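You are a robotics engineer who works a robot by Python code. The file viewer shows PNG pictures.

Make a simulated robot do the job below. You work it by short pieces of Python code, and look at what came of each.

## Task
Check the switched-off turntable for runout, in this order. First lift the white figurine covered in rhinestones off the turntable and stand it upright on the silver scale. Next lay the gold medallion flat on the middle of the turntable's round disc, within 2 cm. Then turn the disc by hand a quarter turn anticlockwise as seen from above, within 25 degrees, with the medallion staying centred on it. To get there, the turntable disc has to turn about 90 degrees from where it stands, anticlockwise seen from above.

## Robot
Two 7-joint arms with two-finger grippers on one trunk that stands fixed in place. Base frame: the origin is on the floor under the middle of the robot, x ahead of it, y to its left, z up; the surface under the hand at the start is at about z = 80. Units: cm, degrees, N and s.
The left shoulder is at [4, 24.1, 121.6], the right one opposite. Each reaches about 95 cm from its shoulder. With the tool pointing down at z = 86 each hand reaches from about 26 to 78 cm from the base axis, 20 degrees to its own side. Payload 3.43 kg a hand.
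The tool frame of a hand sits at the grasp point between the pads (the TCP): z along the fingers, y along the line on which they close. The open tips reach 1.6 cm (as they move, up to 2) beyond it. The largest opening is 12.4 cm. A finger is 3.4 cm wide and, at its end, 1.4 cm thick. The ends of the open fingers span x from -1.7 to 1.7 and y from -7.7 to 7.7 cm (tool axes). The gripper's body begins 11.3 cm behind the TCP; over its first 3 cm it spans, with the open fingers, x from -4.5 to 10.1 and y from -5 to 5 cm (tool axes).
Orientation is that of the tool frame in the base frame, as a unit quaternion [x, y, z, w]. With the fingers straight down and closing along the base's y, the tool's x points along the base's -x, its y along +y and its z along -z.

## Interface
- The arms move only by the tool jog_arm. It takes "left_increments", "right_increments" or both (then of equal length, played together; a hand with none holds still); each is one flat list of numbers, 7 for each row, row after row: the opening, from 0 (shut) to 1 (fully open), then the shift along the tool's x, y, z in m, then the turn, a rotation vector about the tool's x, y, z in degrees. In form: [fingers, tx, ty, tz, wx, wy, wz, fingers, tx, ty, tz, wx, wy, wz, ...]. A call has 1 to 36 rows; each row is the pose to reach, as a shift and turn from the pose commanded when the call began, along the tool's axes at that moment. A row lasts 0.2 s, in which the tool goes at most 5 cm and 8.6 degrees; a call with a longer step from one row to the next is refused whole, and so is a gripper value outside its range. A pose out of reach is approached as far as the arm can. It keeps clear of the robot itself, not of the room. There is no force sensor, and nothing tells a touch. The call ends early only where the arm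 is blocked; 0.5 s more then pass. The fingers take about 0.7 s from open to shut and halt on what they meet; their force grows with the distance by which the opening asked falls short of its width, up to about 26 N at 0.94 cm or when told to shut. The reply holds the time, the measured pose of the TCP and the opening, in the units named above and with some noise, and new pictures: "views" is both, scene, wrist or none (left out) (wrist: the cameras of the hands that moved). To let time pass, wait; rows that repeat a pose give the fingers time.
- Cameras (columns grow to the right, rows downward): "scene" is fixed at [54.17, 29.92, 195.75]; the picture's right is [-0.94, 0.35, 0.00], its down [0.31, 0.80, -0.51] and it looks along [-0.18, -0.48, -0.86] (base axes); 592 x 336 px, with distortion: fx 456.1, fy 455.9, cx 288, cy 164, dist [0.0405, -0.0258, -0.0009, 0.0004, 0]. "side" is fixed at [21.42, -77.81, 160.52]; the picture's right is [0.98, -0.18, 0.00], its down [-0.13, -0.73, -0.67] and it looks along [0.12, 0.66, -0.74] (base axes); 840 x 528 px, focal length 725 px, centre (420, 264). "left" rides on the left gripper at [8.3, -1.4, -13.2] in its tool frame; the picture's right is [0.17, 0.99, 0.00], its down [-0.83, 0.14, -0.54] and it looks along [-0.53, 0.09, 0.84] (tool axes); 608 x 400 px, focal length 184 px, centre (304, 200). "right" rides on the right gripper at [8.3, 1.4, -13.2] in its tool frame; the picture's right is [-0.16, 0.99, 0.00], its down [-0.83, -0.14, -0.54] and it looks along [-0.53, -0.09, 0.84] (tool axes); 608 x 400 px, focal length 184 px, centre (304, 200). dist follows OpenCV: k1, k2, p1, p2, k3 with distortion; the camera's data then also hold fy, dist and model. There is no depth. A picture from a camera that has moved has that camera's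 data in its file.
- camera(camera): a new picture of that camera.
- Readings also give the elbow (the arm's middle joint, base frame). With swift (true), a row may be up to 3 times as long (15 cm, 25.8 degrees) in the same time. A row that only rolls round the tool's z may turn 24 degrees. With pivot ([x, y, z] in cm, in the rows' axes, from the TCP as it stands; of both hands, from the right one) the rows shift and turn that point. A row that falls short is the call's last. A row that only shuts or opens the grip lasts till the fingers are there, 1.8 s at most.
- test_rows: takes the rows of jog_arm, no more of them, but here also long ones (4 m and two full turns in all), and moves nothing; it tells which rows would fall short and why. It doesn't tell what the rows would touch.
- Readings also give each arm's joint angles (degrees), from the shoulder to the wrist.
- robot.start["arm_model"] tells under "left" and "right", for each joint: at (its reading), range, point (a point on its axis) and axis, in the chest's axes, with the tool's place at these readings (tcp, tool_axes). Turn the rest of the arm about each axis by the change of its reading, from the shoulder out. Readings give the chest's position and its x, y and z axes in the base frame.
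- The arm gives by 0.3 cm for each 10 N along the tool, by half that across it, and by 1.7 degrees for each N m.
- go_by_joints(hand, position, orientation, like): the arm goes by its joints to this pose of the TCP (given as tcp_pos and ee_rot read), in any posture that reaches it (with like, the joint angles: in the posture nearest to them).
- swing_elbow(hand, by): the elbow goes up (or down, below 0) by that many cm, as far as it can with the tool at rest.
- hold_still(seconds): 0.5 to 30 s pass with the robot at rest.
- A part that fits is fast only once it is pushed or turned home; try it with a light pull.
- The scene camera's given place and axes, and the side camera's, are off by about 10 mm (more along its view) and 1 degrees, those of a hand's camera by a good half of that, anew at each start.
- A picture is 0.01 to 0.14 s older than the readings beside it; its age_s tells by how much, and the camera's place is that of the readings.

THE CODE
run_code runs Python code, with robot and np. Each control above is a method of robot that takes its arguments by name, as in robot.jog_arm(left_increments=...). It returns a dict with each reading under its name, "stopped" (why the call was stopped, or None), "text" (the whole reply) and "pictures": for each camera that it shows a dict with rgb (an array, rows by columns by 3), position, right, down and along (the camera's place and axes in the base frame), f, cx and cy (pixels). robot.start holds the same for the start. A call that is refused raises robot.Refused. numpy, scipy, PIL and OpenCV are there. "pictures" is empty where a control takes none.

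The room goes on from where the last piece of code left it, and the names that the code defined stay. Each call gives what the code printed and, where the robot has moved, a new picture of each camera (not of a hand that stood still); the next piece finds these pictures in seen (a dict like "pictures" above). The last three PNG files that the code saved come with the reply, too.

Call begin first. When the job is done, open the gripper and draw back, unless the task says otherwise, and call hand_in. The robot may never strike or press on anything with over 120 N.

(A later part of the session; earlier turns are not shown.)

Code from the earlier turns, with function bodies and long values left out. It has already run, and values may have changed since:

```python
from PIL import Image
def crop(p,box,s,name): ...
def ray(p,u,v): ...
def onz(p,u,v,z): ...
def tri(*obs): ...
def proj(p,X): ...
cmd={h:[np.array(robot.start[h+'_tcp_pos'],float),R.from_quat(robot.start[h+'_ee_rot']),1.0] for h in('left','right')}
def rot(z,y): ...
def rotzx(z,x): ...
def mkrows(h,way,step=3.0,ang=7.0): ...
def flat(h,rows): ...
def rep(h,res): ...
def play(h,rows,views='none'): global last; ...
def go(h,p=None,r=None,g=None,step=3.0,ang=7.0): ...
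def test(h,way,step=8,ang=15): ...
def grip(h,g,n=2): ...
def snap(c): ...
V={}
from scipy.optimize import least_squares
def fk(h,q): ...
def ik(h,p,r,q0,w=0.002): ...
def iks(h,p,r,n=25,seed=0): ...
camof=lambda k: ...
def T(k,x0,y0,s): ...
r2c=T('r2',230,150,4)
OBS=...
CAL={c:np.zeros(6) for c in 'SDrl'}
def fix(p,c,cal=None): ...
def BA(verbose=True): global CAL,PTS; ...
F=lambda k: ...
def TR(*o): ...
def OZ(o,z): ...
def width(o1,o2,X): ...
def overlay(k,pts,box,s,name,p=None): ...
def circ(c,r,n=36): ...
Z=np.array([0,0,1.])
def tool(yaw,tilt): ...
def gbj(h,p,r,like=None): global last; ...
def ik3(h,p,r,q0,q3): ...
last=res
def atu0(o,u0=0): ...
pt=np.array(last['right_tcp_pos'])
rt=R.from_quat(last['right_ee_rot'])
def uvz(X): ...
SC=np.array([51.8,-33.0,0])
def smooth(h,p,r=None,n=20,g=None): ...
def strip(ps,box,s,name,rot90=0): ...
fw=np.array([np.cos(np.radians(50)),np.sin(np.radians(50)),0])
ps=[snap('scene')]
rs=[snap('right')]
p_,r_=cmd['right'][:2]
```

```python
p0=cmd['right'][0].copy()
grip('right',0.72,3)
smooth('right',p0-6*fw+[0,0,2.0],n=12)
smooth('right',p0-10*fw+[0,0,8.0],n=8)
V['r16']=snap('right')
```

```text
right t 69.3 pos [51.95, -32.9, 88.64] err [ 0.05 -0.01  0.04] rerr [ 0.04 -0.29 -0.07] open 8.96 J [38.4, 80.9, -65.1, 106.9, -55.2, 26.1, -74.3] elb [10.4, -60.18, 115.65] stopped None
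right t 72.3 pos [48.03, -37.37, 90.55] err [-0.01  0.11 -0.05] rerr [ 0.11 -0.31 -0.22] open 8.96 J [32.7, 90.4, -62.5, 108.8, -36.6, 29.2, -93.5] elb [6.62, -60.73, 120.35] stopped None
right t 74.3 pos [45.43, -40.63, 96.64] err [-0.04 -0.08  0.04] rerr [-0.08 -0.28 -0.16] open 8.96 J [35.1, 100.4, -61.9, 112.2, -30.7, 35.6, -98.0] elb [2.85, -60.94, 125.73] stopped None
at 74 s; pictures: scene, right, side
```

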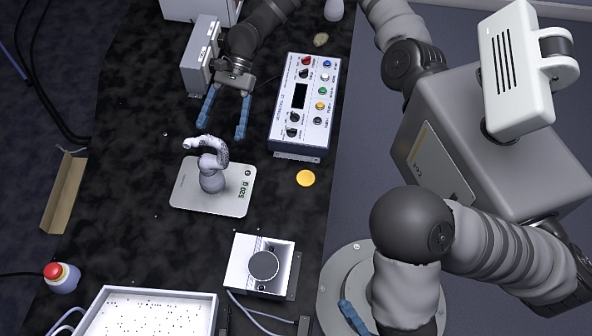

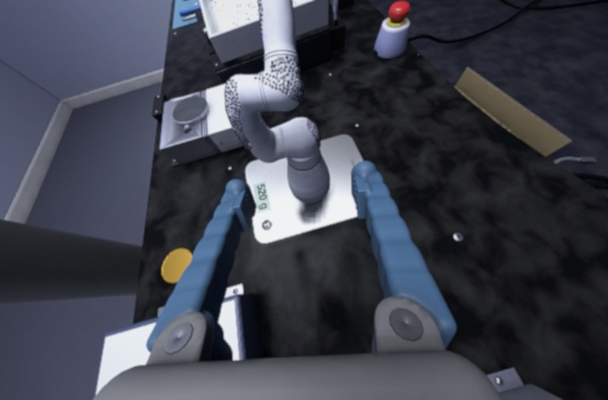

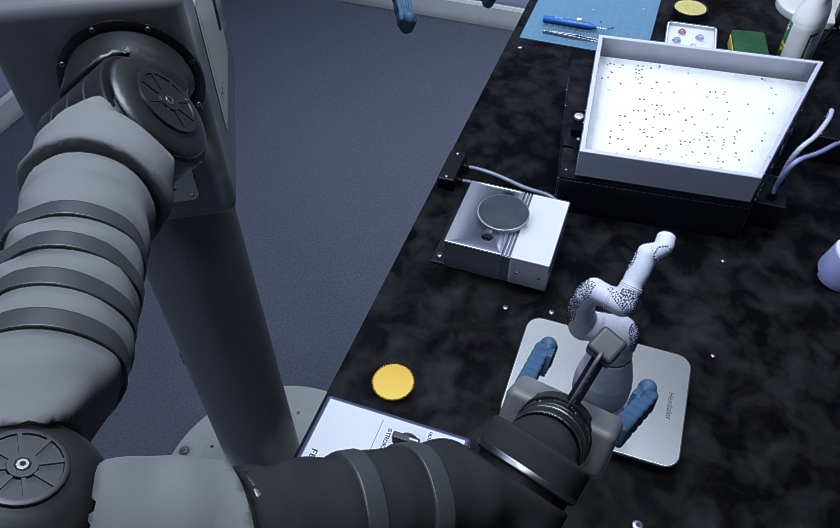

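```python
for q4 in(136,140,142,144):
    pts=fk('right',[40,80,-60,q4,0,0,0])[2];print(q4,np.linalg.norm(pts[5]-pts[1]))
M=np.array([25.92,-26.94,81.9])
print(np.linalg.norm(M+[0,0,24.5]-[4,-24.13,121.5]))
def down(yawx,lean=0):
    # tool x (camera side) toward azimuth yawx; lean>0 puts the wrist toward the camera side
    a=np.radians(yawx);h=np.array([np.cos(a),np.sin(a),0]);l=np.radians(lean)
    return rotzx(-Z*np.cos(l)-h*np.sin(l),h*np.cos(l)-Z*np.sin(l))
for yx,ln in((0,8),(30,10),(180,-8),(210,-10)):
    print('right',yx,ln);iks('right',M,down(yx,ln),n=8)
for yx in(60,-30,150):
    print('left',yx);iks('left',M,down(yx),n=8)
```

```text
136 32.1249534510309
140 29.940777880911817
142 28.835752283637028
144 27.722645910769568
26.765509522517966
right 0 8
4 [  34.   67.  -62.  140. -151.  112.   32.] elb [ 15. -57. 108.] wr [ 29. -27. 106.]
4 [  69.   69. -101.  140.   97.  -95.  -78.] elb [ 19. -57. 115.] wr [ 29. -27. 106.]
4 [  96.   64. -132.  140. -132.   79.   56.] elb [ 23. -56. 121.] wr [ 29. -27. 106.]
0 [  1.  47. -21. 140. 164. 160. -17.] elb [  8. -50.  96.] wr [ 29. -27. 106.]
right 30 10
4 [  45.   65.  -75.  140. -153.  116.    5.] elb [ 18. -56. 109.] wr [ 30. -25. 106.]
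0 [ -66.  138.   24.  140. -123.   59.   46.] elb [ 31. -48. 130.] wr [ 30. -25. 106.]
0 [ 108.   50. -147.  140. -127.   70.   38.] elb [ 28. -51. 127.] wr [ 30. -25. 106.]
0 [ 10.  50. -33. 140. 164. 161. -41.] elb [ 11. -51.  97.] wr [ 30. -25. 106.]
right 180 -8
4 [  34.   67.  -62.  140.  102. -112.  105.] elb [ 15. -57. 108.] wr [ 29. -27. 106.]
4 [  45.   69.  -75.  140.  100. -106.  104.] elb [ 16. -57. 111.] wr [ 29. -27. 106.]
4 [  69.   69. -101.  140. -140.   94. -135.] elb [ 19. -57. 115.] wr [ 29. -27. 106.]
0 [ -59.  147.   11.  140. -121.   37.  -94.] elb [ 32. -44. 135.] wr [ 29. -27. 106.]
0 [ 108.   56. -147.  140. -127.   67. -116.] elb [ 25. -54. 126.] wr [ 29. -27. 106.]
right 210 -10
4 [  41.   64.  -71.  140.  105. -119.   83.] elb [ 17. -56. 108.] wr [ 30. -25. 106.]
4 [  87.   62. -121.  140.   97.  -91.   78.] elb [ 24. -55. 119.] wr [ 30. -25. 106.]
4 [  89.   61. -124.  140. -136.   89. -154.] elb [ 24. -55. 120.] wr [ 30. -25. 106.]
0 [ -62.  147.   17.  140. -121.   47. -126.] elb [ 33. -43. 134.] wr [ 30. -25. 106.]
left 60
left -30
left 150
at 74 s; pictures: none, as the robot has not moved
```

```python
rM=down(30,9)
way=[([37,-36,100],tool(50,45),None),([34,-28,97],down(40,-10),None),([32,-24,91],down(30,9),None)]
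t=test('right',way+[(M+[1,0.5,3],down(30,11),None),(M,rM,None)])
if 'every row' in t['text']:
    play('right',mkrows('right',way,step=2,ang=5))
    V['r17']=snap('right')
```

```text
10 every row is in reach
right t 77.4 pos [34.78, -29.57, 97.73] err [ 2.78 -5.57  6.73] rerr [ 15.78 -20.23  11.4 ] open 8.96 J [-16.9, 146.7, -11.0, 143.9, -75.9, 14.6, 1.9] elb [15.76, -44.62, 149.71] stopped None
time: 77.4
left_tcp_pos: [41.94, 17.88, 107.93]
left_ee_rot: [0.712, -0.495, 0.407, 0.285]
left_opening: 12.39
left_joint angles: [133.9, -17.7, 138.8, 133.4, -46.7, -122.9, 56.9]
left_elbow: [31.04, 14.88, 144.56]
right_tcp_pos: [34.78, -29.57, 97.73]
right_ee_rot: [0.925, 0.352, 0.132, -0.059]
right_opening: 8.96
right_joint angles: [-16.9, 146.7, -11.0, 143.9, -75.9, 14.6, 1.9]
right_elbow: [15.76, -44.62, 149.71]
right hand out of reach, approached as far as the arm can: row 13 (row 13: joint 2, 4 at its end (1 is at the shoulder); short by 0.7 cm and 2.0 degrees)
right joints allow a turn about the tool's z of: [170.0, -170.0]
chest position: [0.03, -0.18, 121.5]
chest axes: [[1.0, 0.0, 0.0001], [0.0, 1.0, 0.0001], [-0.0001, -0.0001, 1.0]]
Traceback (most recent call last):
  File "code43", line 6, in <module>
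    play('right',mkrows('right',way,step=2,ang=5))
    ~~~~^^^^^^^^^^^^^^^^^^^^^^^^^^^^^^^^^^^^^^^^^^
  File "code3", line 41, in play
    raise RuntimeError('stopped')
RuntimeError: stopped
at 77 s; pictures: scene, right, side
```

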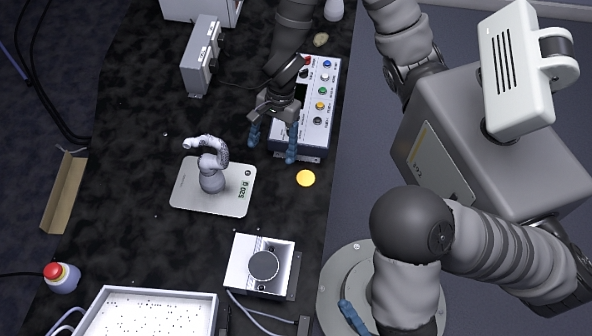

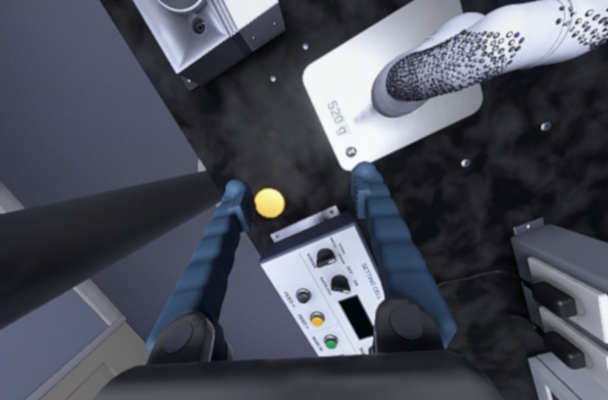

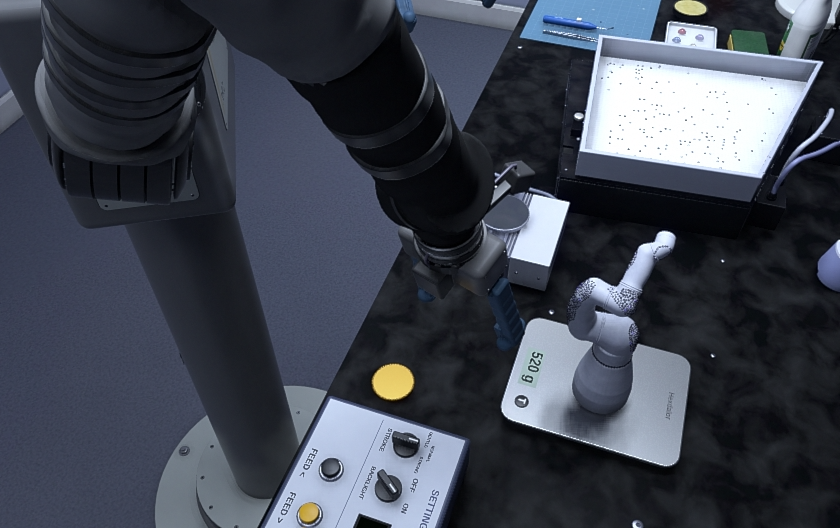

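```python
V['r17']=seen['right']
def tgo(h,way,step=2,ang=5,run=True):
    rows=mkrows(h,way,step,ang)
    if len(rows)<=36:
        res=robot.test_rows(**{h+'_increments':flat(h,rows)})
    else:
        rr=rows[1::2];res=robot.test_rows(**{h+'_increments':flat(h,rr)})
    if 'every row' not in res['text']:
        print('NOT RUN',len(rows),res['text']);return False
    if run: play(h,rows)
    else: print('ok')
    return True
way=[([36,-24,95],down(35,-5),None),([33,-23,91],down(30,9),None)]
tgo('right',way+[(M+[1,0.5,3],down(30,11),None),(M,rM,None)],run=False)
```

```text
ok
at 77 s; pictures: scene, side
```

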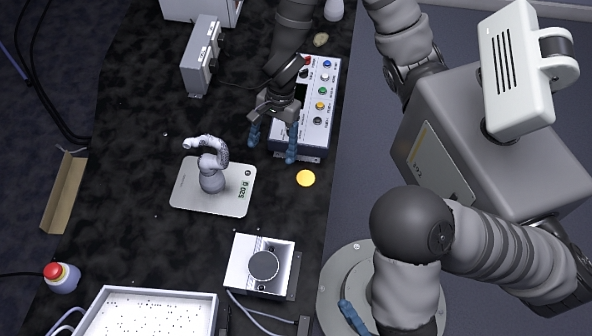

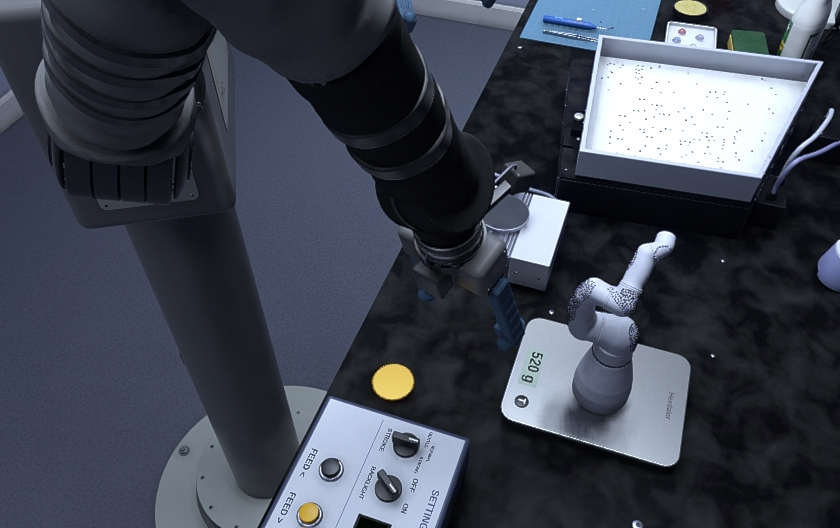

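```python
tgo('right',way)
V['r18']=snap('right')
crop(V['r18'],(220,110,400,290),5,'a.png')
```

```text
right t 79.3 pos [33.03, -23.09, 90.8] err [ 0.03 -0.09 -0.2 ] rerr [-0.35  0.18  0.26] open 8.96 J [-50.5, 147.2, 28.4, 134.1, -93.2, 56.6, 29.8] elb [30.0, -42.76, 139.62] stopped None
at 79 s; pictures: scene, right, side, a.png
```

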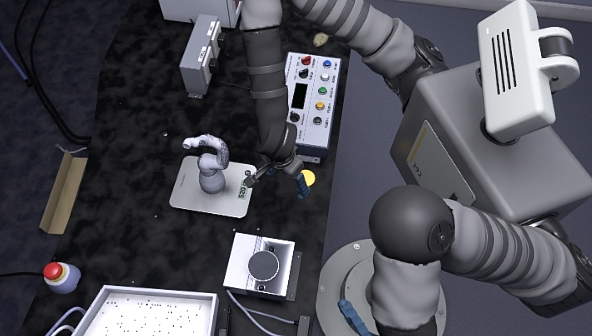

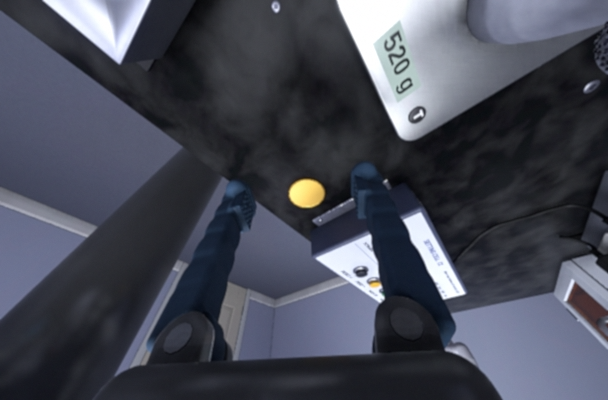

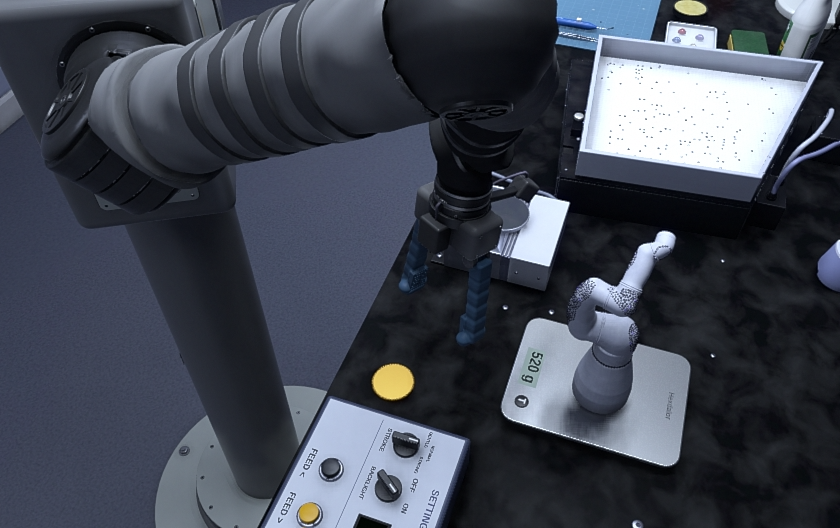

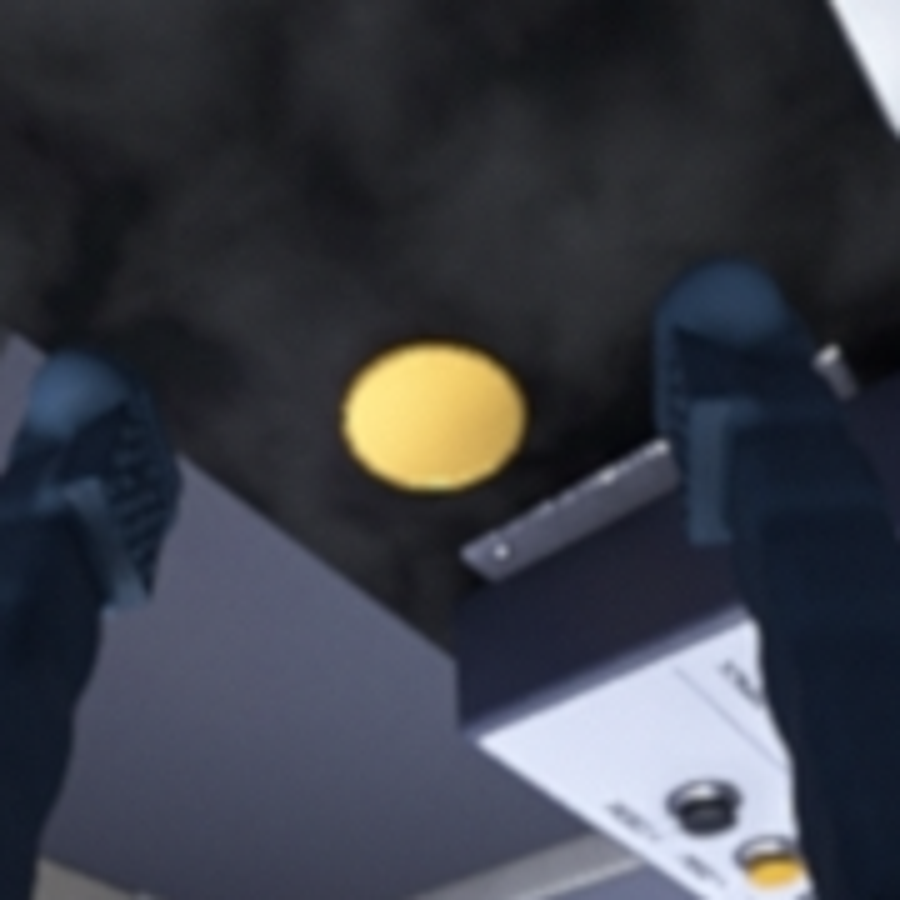

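```python
crop(V['r17'],(150,0,400,250),4,'a.png')
crop(V['r18'],(130,130,490,380),3,'b.png')
V['d18']=seen['side'];V['s18']=seen['scene']
crop(V['d15'],(430,165,590,300),6,'c.png')
```

```text
at 79 s; pictures: a.png, b.png, c.png
```

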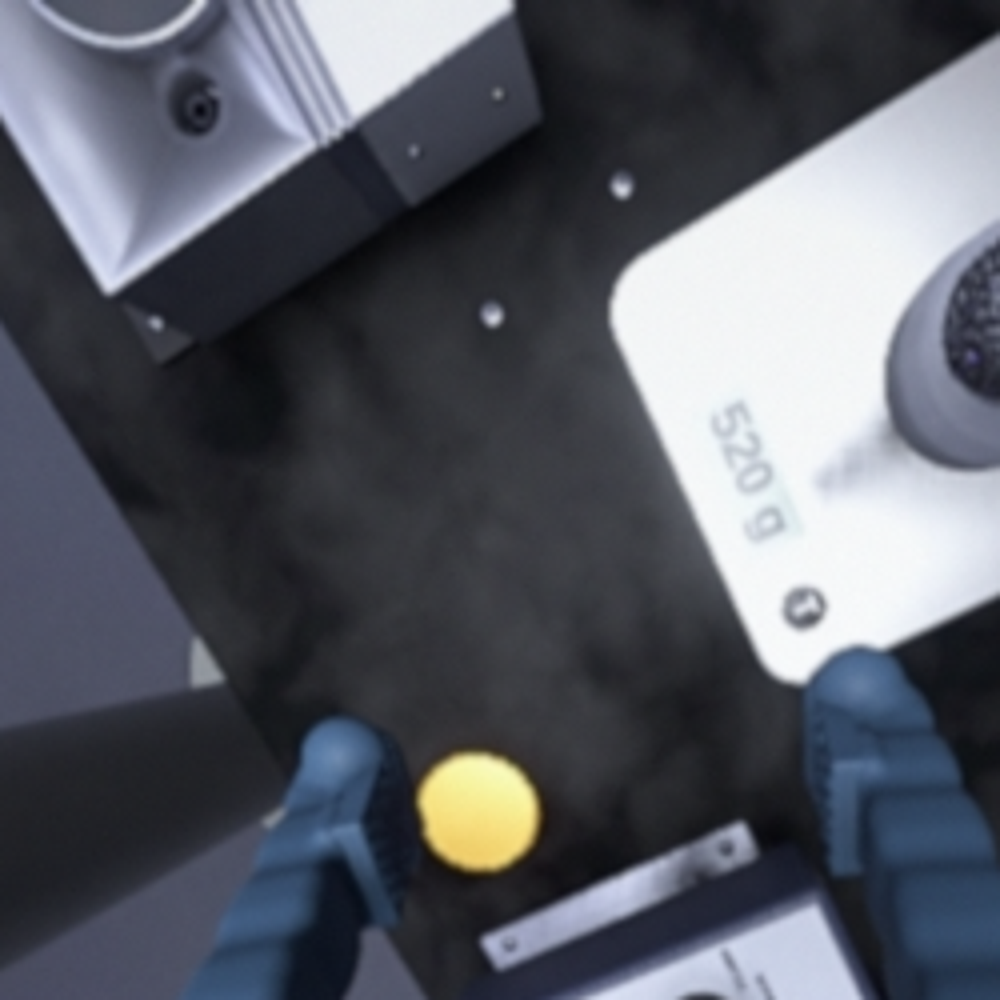

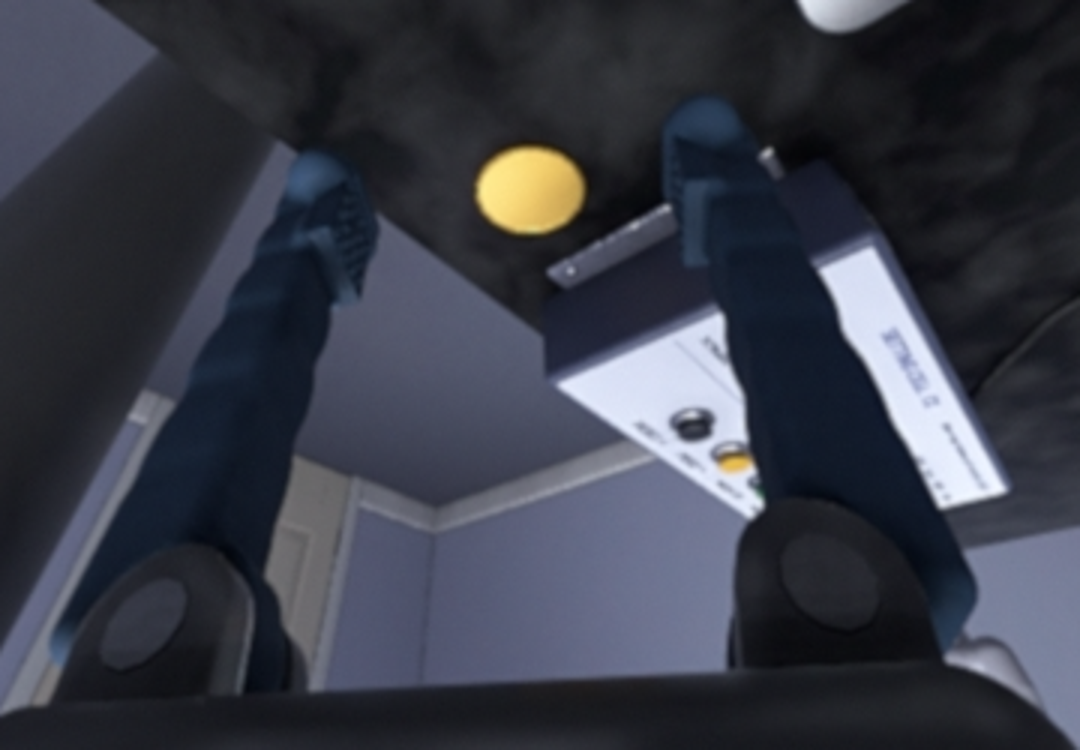

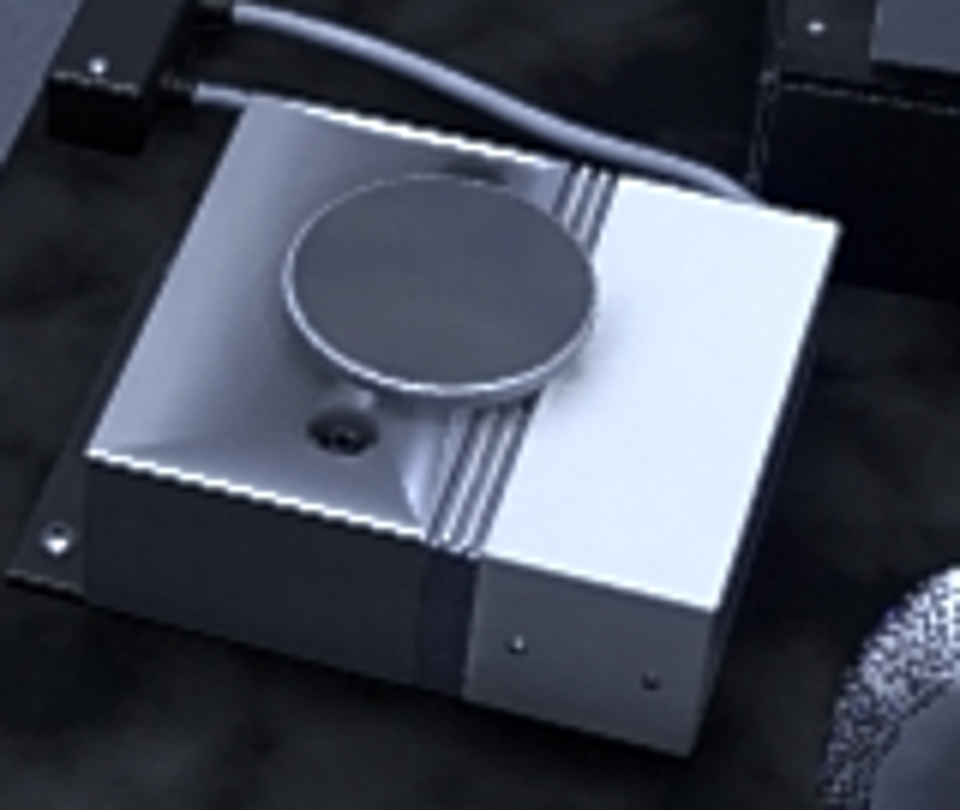

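```python
r17=T('r17',150,0,4);r18=T('r18',220,110,5);r18b=T('r18',130,130,3);d15=T('d15',430,165,6)
OBS['A']+=[r17(108,296)];OBS['Db']+=[r17(542,117)];OBS['sc1']+=[r17(156,322)]
OBS['b1']+=[r17(492,314),('r18',276.3,7.5),('r4',316.3,258.8),('r7',320.5,299.8)];OBS['b2']+=[r17(622,184),('r4',353,249),('r7',365.8,287.2)]
OBS['T']+=[r17(804,608),('r18',417.3,115)];OBS['med']+=[r17(479,812),r18(435,417)]
OBS['cs1']+=[r17(727,848)];OBS['cs2']+=[r17(510,943),r18(502,551)]
OBS['b3']+=[('r17',466.3,163.3),('r18',591,87.3)]
OBS['h1']=[r17(414,151),d15(517,643),r2c(289,324)];OBS['h2']=[r17(499,93),d15(651,680),r2c(354,324)]
# symmetric pairs in the tool frame (right camera)
Bt=rt.inv().apply(np.array([V['r6'][k] for k in('right','down','along')]));pt6=rt.inv().apply(V['r6']['position']-pt)
RT=dict(position=pt6,right=Bt[0],down=Bt[1],along=Bt[2],f=V['r6']['f'],cx=304.,cy=200.);print(RT)
SYM=[((130+144/3,130+624/3),(130+829/3,130+580/3)),((285,180.5),(311,177)),((200+175/3,60+372/3),(200+422/3,60+335/3)),((150+340/4,752/4),(150+858/4,683/4))]
def BA(verbose=True):
    global CAL,PTS
    names=list(OBS)
    X0=np.array([tri(*[(fix(V[k],camof(k)),u,v) for k,u,v in OBS[n]])[0] for n in names])
    sig={'S':[.6,.6,1,.6,.6,.6],'D':[.6,.6,1,.6,.6,.6],'r':[.35]*3+[.4]*3,'l':[.35]*3+[.4]*3}
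    def f(x):
        cal={c:x[6*i:6*i+6] for i,c in enumerate('SDrl')};X=x[24:].reshape(-1,3)
        C={k:fix(V[k],camof(k),cal) for k in {o[0] for n in names for o in OBS[n]}}
        r=[]
        for n,Xi in zip(names,X):
            for k,u,v in OBS[n]: r+=list((proj(C[k],Xi)-[u,v])/0.5)
        for c in 'SDrl': r+=list(cal[c]/sig[c])
        c=fix(RT,'r',cal)
        for i,(a,b_) in enumerate(SYM):
            o,d1=ray(c,*a);_,d2=ray(c,*b_);Mi=np.array([1,-1,1])
            if i==0:
                n_=np.cross(d1,d2*Mi);n_/=np.linalg.norm(n_);r.append(n_@(o*Mi-o)/0.03)
            else:
                t1=(1.0-o[0])/d1[0];t2=(1.0-o[0])/d2[0]
                z1,z2=o[2]+t1*d1[2],o[2]+t2*d2[2];zm=(z1+z2)/2
                r.append((2*o[1]+(zm-o[2])*(d1[1]/d1[2]+d2[1]/d2[2]))/2/0.04);r.append((z1-z2)/0.15)
        return np.array(r)
    s=least_squares(f,np.r_[np.concatenate([CAL[c] for c in 'SDrl']),X0.ravel()],loss='soft_l1',f_scale=2)
    CAL={c:s.x[6*i:6*i+6] for i,c in enumerate('SDrl')};PTS=dict(zip(names,s.x[24:].reshape(-1,3)))
    print(CAL,s.fun[-7:]);i=0
    for n in names:
        m=len(OBS[n]);
        if verbose: print(n,PTS[n],(np.linalg.norm(s.fun[i:i+2*m].reshape(-1,2),axis=1)*.5))
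        i+=2*m
BA()
print('medal dia',width(r17(418,808),r17(540,815),PTS['med']),width(r18(343,417),r18(527,417),PTS['med']))
```

```text
{'position': array([  8.31,   1.39, -13.33]), 'right': array([-0.17,  0.99, -0.  ]), 'down': array([-0.83, -0.14, -0.54]), 'along': array([-0.53, -0.09,  0.84]), 'f': 184.4, 'cx': 304.0, 'cy': 200.0}
{'S': array([ 0.34, -0.29, -0.48, -0.29,  0.34, -0.95]), 'D': array([-0.49,  0.63, -1.44,  0.03, -0.42,  0.27]), 'r': array([ 0.42,  0.22, -0.06,  0.07, -0.27, -0.82]), 'l': array([-0.39, -0.74,  0.85,  0.04, -0.02,  0.46])} [-0.53 -1.06  0.15  0.32 -1.22 -1.4   0.9 ]
A [36.48 -7.89 85.84] [0.29 0.12 0.5  0.24 0.74 0.14]
B [43.28  4.14 85.88] [0.21 0.64 1.13 0.71 0.08]
C [56.8  -3.43 85.81] [0.54 0.21 1.05 0.94 0.48 0.45]
Dd [ 49.87 -15.68  86.02] [0.43 1.11 0.34]
Db [ 49.88 -15.59  80.62] [0.12 0.31 0.58 0.05]
sc1 [36.21 -5.78 80.57] [0.46 0.53 0.06 0.57 0.69]
sc2 [41.3   3.25 80.66] [0.25 0.03 0.16]
cb1 [43.43 15.12 82.42] [0.41 0.48 0.06 0.21]
cb2 [40.39  9.81 82.48] [0.34 0.61 0.48 0.14 0.46]
med [ 25.89 -26.85  80.63] [0.14 0.09 0.62 0.33 0.49 0.51]
T [ 41.26 -33.45  81.81] [0.19 0.4  0.21 0.45 1.43 0.54 0.22]
b1 [ 43.63 -16.93  79.83] [0.14 0.36 0.39 0.43 0.7  0.44 0.61]
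b2 [ 49.85 -19.03  80.03] [0.16 0.48 0.29 0.53 0.78 0.06]
b3 [ 50.23 -50.35  80.  ] [0.24 0.81 0.31 0.78 1.35 0.86]
b4 [ 78.32 -14.1   79.7 ] [0.12 0.18]
b5 [ 69.08 -30.13  79.75] [0.21 0.37 0.35]
cs1 [ 30.96 -37.28  80.54] [0.3  0.46 0.75 0.24]
cs2 [ 20.65 -31.59  80.18] [0.65 0.43 0.36 0.62 0.28]
h1 [ 46.02 -13.24  82.87] [0.06 0.34 0.56]
h2 [ 48.9  -14.85  82.82] [0.48 0.44 0.7 ]
medal dia 5.552206841311258 5.690873095911082
at 79 s; pictures: none, as the robot has not moved
```

```python
def bodypts(h,q):
    p,r,pts=fk(h,q);s=1.4 if h=='right' else -1.4
    out={'tipL':(p+r.apply([0,-6,1]),2),'tipR':(p+r.apply([0,6,1]),2),'cam':(p+r.apply([9,s,-14]),3),'body':(p+r.apply([0,0,-13]),6.5),'wrist':(pts[5],6),'fore':((pts[5]+pts[3])/2,6),'elb':(pts[3],7)}
    return out
def clear(h,q):
    best=(99,'')
    for n,(X,rad) in bodypts(h,q).items():
        dz=max(0,X[2]-109);dxy=max(0,np.linalg.norm(X[:2]-[51,-33])-5.5)
        d=np.hypot(dz,dxy)-rad
        if d<best[0]:best=(round(d,1),n)
    return best
def show(h,W,ts=(.25,.5,.75,1)):
    for a,b in zip(W[:-1],W[1:]):
        a=np.array(a,float);b=np.array(b,float)
        for t in ts:
            q=a+(b-a)*t;p,r,pts=fk(h,q);print(t,p.round(0),'z',r.apply([0,0,1]),'x',r.apply([1,0,0]),'elb',pts[3].round(0),'wr',pts[5].round(0),clear(h,q))
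Q0=np.array(last['right_joint angles'])
Q4,e=ik('right',np.array([34,-20,92.]),down(30,5),np.array([70,60,-100,130,-135,95,10.]));print(Q4,e)
show('right',[Q0,Q4],np.linspace(.1,1,10))
print()
show('right',[Q0,[-5,120,-20,138,-105,65,20],[35,90,-60,138,-120,80,10],Q4])
```

```text
[  83.72   52.84  -93.12  134.98 -129.75  109.49   17.07] 0.00024928585228525357
0.1 [ 35. -32.  94.] z [-0.06 -0.14 -0.99] x [ 0.95  0.3  -0.1 ] elb [ 23. -48. 142.] wr [ 37. -29. 118.] (np.float64(-1.1), 'cam')
0.2 [ 34. -39.  96.] z [-0.03 -0.14 -0.99] x [ 0.99  0.11 -0.05] elb [ 16. -53. 141.] wr [ 35. -35. 120.] (np.float64(-0.3), 'cam')
0.30000000000000004 [ 32. -42.  96.] z [-0.03 -0.09 -1.  ] x [ 1.   -0.04 -0.02] elb [ 10. -56. 138.] wr [ 33. -40. 120.] (np.float64(4.8), 'cam')
0.4 [ 31. -42.  94.] z [-0.03  0.   -1.  ] x [ 0.99 -0.13 -0.03] elb [  6. -59. 133.] wr [ 31. -42. 119.] (np.float64(7.6), 'cam')
0.5 [ 30. -40.  92.] z [-0.04  0.11 -0.99] x [ 0.99 -0.14 -0.05] elb [  5. -60. 127.] wr [ 31. -42. 116.] (np.float64(7.3), 'cam')
0.6 [ 30. -35.  90.] z [-0.06  0.19 -0.98] x [ 0.99 -0.09 -0.08] elb [  7. -61. 121.] wr [ 32. -40. 114.] (np.float64(4.4), 'cam')
0.7000000000000001 [ 31. -30.  90.] z [-0.09  0.23 -0.97] x [ 1.    0.03 -0.09] elb [ 11. -60. 117.] wr [ 34. -36. 113.] (np.float64(1.0), 'cam')
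0.8 [ 32. -25.  90.] z [-0.12  0.21 -0.97] x [ 0.98  0.19 -0.08] elb [ 17. -58. 115.] wr [ 35. -30. 114.] (np.float64(1.2), 'cam')
0.9 [ 33. -22.  91.] z [-0.13  0.12 -0.99] x [ 0.93  0.35 -0.08] elb [ 23. -55. 115.] wr [ 36. -24. 115.] (np.float64(5.3), 'cam')
1.0 [ 34. -20.  92.] z [-0.08 -0.04 -1.  ] x [ 0.86  0.5  -0.09] elb [ 28. -51. 119.] wr [ 36. -19. 116.] (np.float64(8.6), 'tipR')

0.25 [ 34. -31.  93.] z [-0.08 -0.14 -0.99] x [ 0.92  0.37 -0.13] elb [ 24. -47. 142.] wr [ 36. -28. 117.] (np.float64(0.7), 'cam')
0.5 [ 33. -37.  94.] z [-0.05 -0.15 -0.99] x [ 0.96  0.26 -0.09] elb [ 19. -51. 143.] wr [ 35. -33. 119.] (np.float64(-0.5), 'cam')
0.75 [ 31. -41.  95.] z [-0.04 -0.12 -0.99] x [ 0.99  0.16 -0.06] elb [ 13. -54. 141.] wr [ 32. -38. 119.] (np.float64(3.4), 'cam')
1 [ 29. -42.  94.] z [-0.04 -0.06 -1.  ] x [ 0.99  0.1  -0.04] elb [  8. -56. 139.] wr [ 30. -41. 118.] (np.float64(7.0), 'cam')
0.25 [ 28. -42.  92.] z [-0.04  0.01 -1.  ] x [ 1.    0.07 -0.04] elb [  6. -59. 134.] wr [ 29. -42. 116.] (np.float64(8.5), 'cam')
0.5 [ 27. -40.  89.] z [-0.04  0.09 -1.  ] x [ 1.    0.09 -0.04] elb [  4. -60. 129.] wr [ 28. -42. 114.] (np.float64(8.4), 'cam')
0.75 [ 27. -37.  87.] z [-0.06  0.16 -0.99] x [ 0.99  0.15 -0.03] elb [  5. -61. 125.] wr [ 28. -41. 112.] (np.float64(7.0), 'cam')
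1 [ 27. -33.  86.] z [-0.08  0.2  -0.98] x [ 0.97  0.25 -0.03] elb [  7. -61. 120.] wr [ 29. -38. 110.] (np.float64(5.3), 'cam')
0.25 [ 29. -28.  86.] z [-0.1   0.23 -0.97] x [ 0.96  0.29 -0.04] elb [ 11. -60. 116.] wr [ 32. -34. 110.] (np.float64(3.4), 'cam')
0.5 [ 31. -24.  88.] z [-0.13  0.2  -0.97] x [ 0.93  0.36 -0.05] elb [ 17. -58. 115.] wr [ 34. -29. 111.] (np.float64(3.9), 'cam')
0.75 [ 32. -22.  90.] z [-0.12  0.1  -0.99] x [ 0.9   0.44 -0.06] elb [ 23. -55. 115.] wr [ 35. -24. 114.] (np.float64(6.7), 'cam')
1 [ 34. -20.  92.] z [-0.08 -0.04 -1.  ] x [ 0.86  0.5  -0.09] elb [ 28. -51. 119.] wr [ 36. -19. 116.] (np.float64(8.6), 'tipR')
at 79 s; pictures: none, as the robot has not moved
```

```python
pH=np.array([36,-24,114.]);rH=down(35,-8)
tgo('right',[([35,-22,97],down(35,0),None),(pH,rH,None)],run=False)
q=Q0.copy()
for p_,r_ in(([35,-22,97],down(35,0)),([35.5,-23,105],down(35,-4)),(pH,rH)): q,e=ik('right',np.array(p_,float),r_,q);print(q,e)
Qa=q
Qs,e=ik('right',np.array([35,-40,115.]),down(25,-10),np.array([60,90,-45,130,-110,100,0.]),w=0.02);print(Qs,e)
Qb,e=ik('right',np.array([38,-20,113.]),down(35,-5),np.array([110,55,-90,130,-120,120,10.]));print(Qb,e)
show('right',[Qa,Qs,Qb])
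```

```text
ok
[-39.41 141.28  30.26 137.91 -91.83  57.62  23.25] 0.0002138213081612154
[-26.1  134.1   32.05 137.81 -83.75  67.55  10.67] 0.0004026756054230939
[-14.01 129.38  34.81 133.01 -77.    80.31  -2.02] 0.000361080276733476
[  75.57   86.71  -41.21  127.27 -123.94  137.42  -32.89] 0.1873974738694134
[ 110.94   54.69  -83.84  128.56 -109.31  118.84    0.99] 0.0001530551174451641
0.25 [ 35. -35. 117.] z [ 0.2   0.01 -0.98] x [0.89 0.42 0.19] elb [  4. -56. 140.] wr [ 30. -35. 141.] (np.float64(9.8), 'tipR')
0.5 [ 34. -41. 116.] z [ 0.22  0.03 -0.98] x [0.92 0.33 0.22] elb [  1. -59. 133.] wr [ 28. -41. 140.] (np.float64(13.1), 'tipL')
0.75 [ 33. -42. 115.] z [ 0.2   0.08 -0.98] x [0.92 0.33 0.21] elb [  3. -61. 126.] wr [ 29. -44. 139.] (np.float64(13.0), 'tipL')
1 [ 35. -40. 115.] z [ 0.16  0.08 -0.98] x [0.89 0.42 0.18] elb [  9. -61. 123.] wr [ 31. -42. 139.] (np.float64(11.6), 'tipR')
0.25 [ 37. -34. 114.] z [ 0.14  0.13 -0.98] x [0.87 0.46 0.19] elb [ 14. -60. 122.] wr [ 34. -38. 138.] (np.float64(6.2), 'tipR')
0.5 [ 38. -29. 114.] z [ 0.11  0.15 -0.98] x [0.84 0.51 0.17] elb [ 19. -58. 124.] wr [ 35. -33. 138.] (np.float64(3.2), 'tipR')
0.75 [ 38. -24. 113.] z [ 0.09  0.12 -0.99] x [0.82 0.55 0.14] elb [ 23. -55. 126.] wr [ 36. -27. 138.] (np.float64(3.5), 'tipR')
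1 [ 38. -20. 113.] z [ 0.07  0.05 -1.  ] x [0.82 0.57 0.09] elb [ 26. -52. 130.] wr [ 36. -21. 137.] (np.float64(5.6), 'tipR')
at 79 s; pictures: scene, side
```

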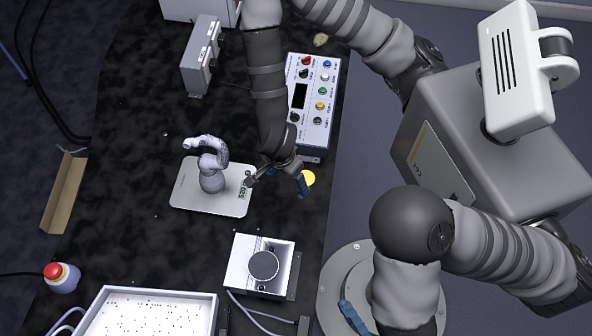

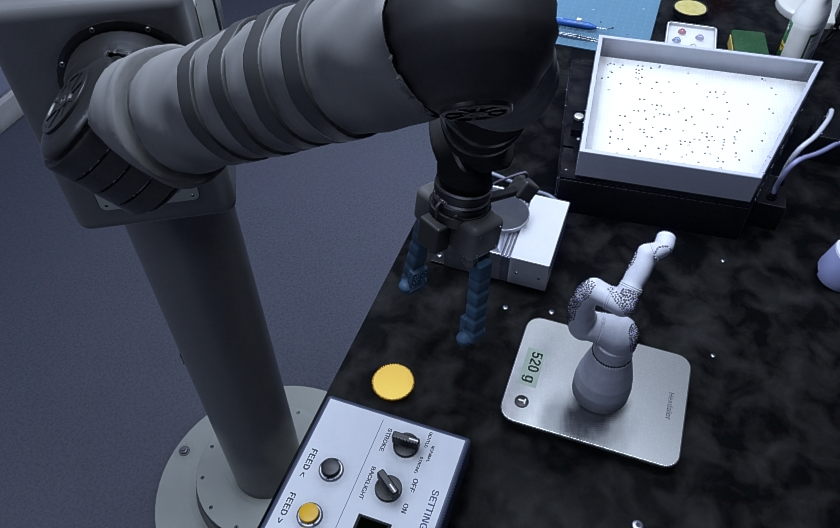

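```python
pH=np.array([36,-24,121.]);rH=down(35,-15)
if tgo('right',[([35,-21,97],down(35,0),None),(pH,rH,None)],step=3):
    Qa=np.array(last['right_joint angles'])
    Qs,e=ik('right',np.array([39,-35,121.]),down(25,-20),np.array([85,80,-45,125,-115,125,-20.]),w=0.02);print(Qs,e)
    show('right',[Qa,Qs])
    p_,r_,_=fk('right',Qs)
    gbj('right',p_,r_,Qs)
```

```text
right t 82.2 pos [36.02, -24.0, 120.9] err [ 0.02  0.   -0.1 ] rerr [-0.18 -0.01  0.21] open 8.96 J [-9.0, 123.8, 41.9, 129.7, -77.4, 89.4, -6.0] elb [9.79, -53.43, 143.07] stopped None
[  92.49   77.01  -48.85  124.33 -123.01  135.83  -24.09] 0.045344088459589975
0.25 [ 35. -34. 123.] z [ 0.32  0.12 -0.94] x [0.87 0.36 0.34] elb [  3. -58. 136.] wr [ 28. -37. 146.] (np.float64(13.6), 'tipR')
0.5 [ 35. -39. 121.] z [ 0.35  0.17 -0.92] x [0.89 0.25 0.38] elb [  2. -60. 128.] wr [ 26. -43. 144.] (np.float64(14.5), 'tipR')
0.75 [ 37. -38. 120.] z [ 0.33  0.21 -0.92] x [0.88 0.28 0.38] elb [  7. -61. 123.] wr [ 29. -44. 142.] (np.float64(12.1), 'tipR')
1 [ 39. -35. 121.] z [ 0.31  0.15 -0.94] x [0.85 0.4  0.34] elb [ 14. -59. 124.] wr [ 31. -39. 144.] (np.float64(10.7), 'tipR')
right t 86.2 pos [38.88, -35.13, 120.99] err [-0.11 -0.13  0.01] rerr [ 0.16 -0.09 -0.1 ] open 8.96 J [91.1, 77.1, -47.5, 124.5, -123.2, 135.9, -24.1] elb [14.39, -59.36, 123.67] stopped None
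at 86 s; pictures: scene, right, side
```

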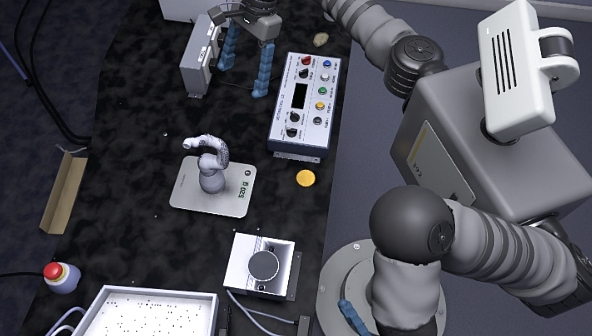

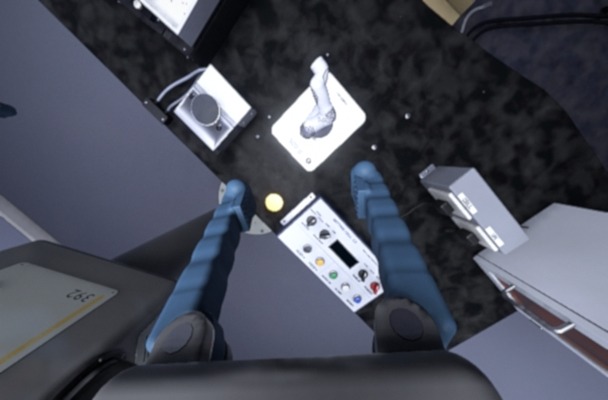

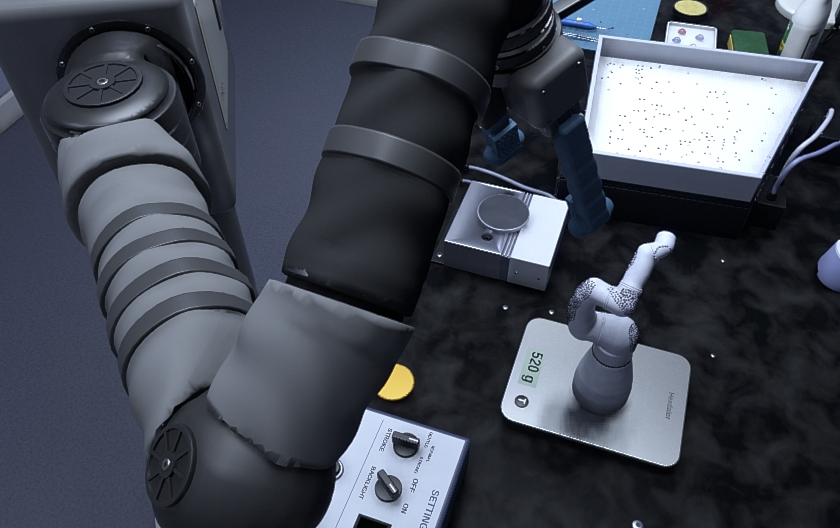

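```python
if tgo('right',[([39,-16,118],down(40,-8),None),([45,-6,103],down(45,0),None)],step=2.5):
    V['r19']=snap('right')
    if tgo('right',[([45.8,-4.5,93],down(45,0),None)]):
        V['r20']=snap('right');V['l20']=snap('left')
        crop(V['r20'],(220,70,400,250),5,'a.png');crop(V['r19'],(220,40,400,220),5,'b.png');crop(V['l20'],(260,100,380,220),7,'c.png')
```

```text
right t 89.9 pos [44.96, -6.11, 103.07] err [-0.04 -0.11  0.07] rerr [ 0.   -0.    0.03] open 8.96 J [84.9, 26.3, -74.1, 110.1, -137.8, 131.6, -9.9] elb [38.08, -37.81, 119.56] stopped None
right t 91.5 pos [45.66, -4.53, 93.04] err [-0.14 -0.03  0.04] rerr [0.   0.   0.03] open 8.96 J [74.4, 24.6, -78.2, 107.9, -144.7, 122.9, -6.8] elb [37.51, -36.68, 112.85] stopped None
at 92 s; pictures: scene, right, side, a.png, b.png, c.png
```

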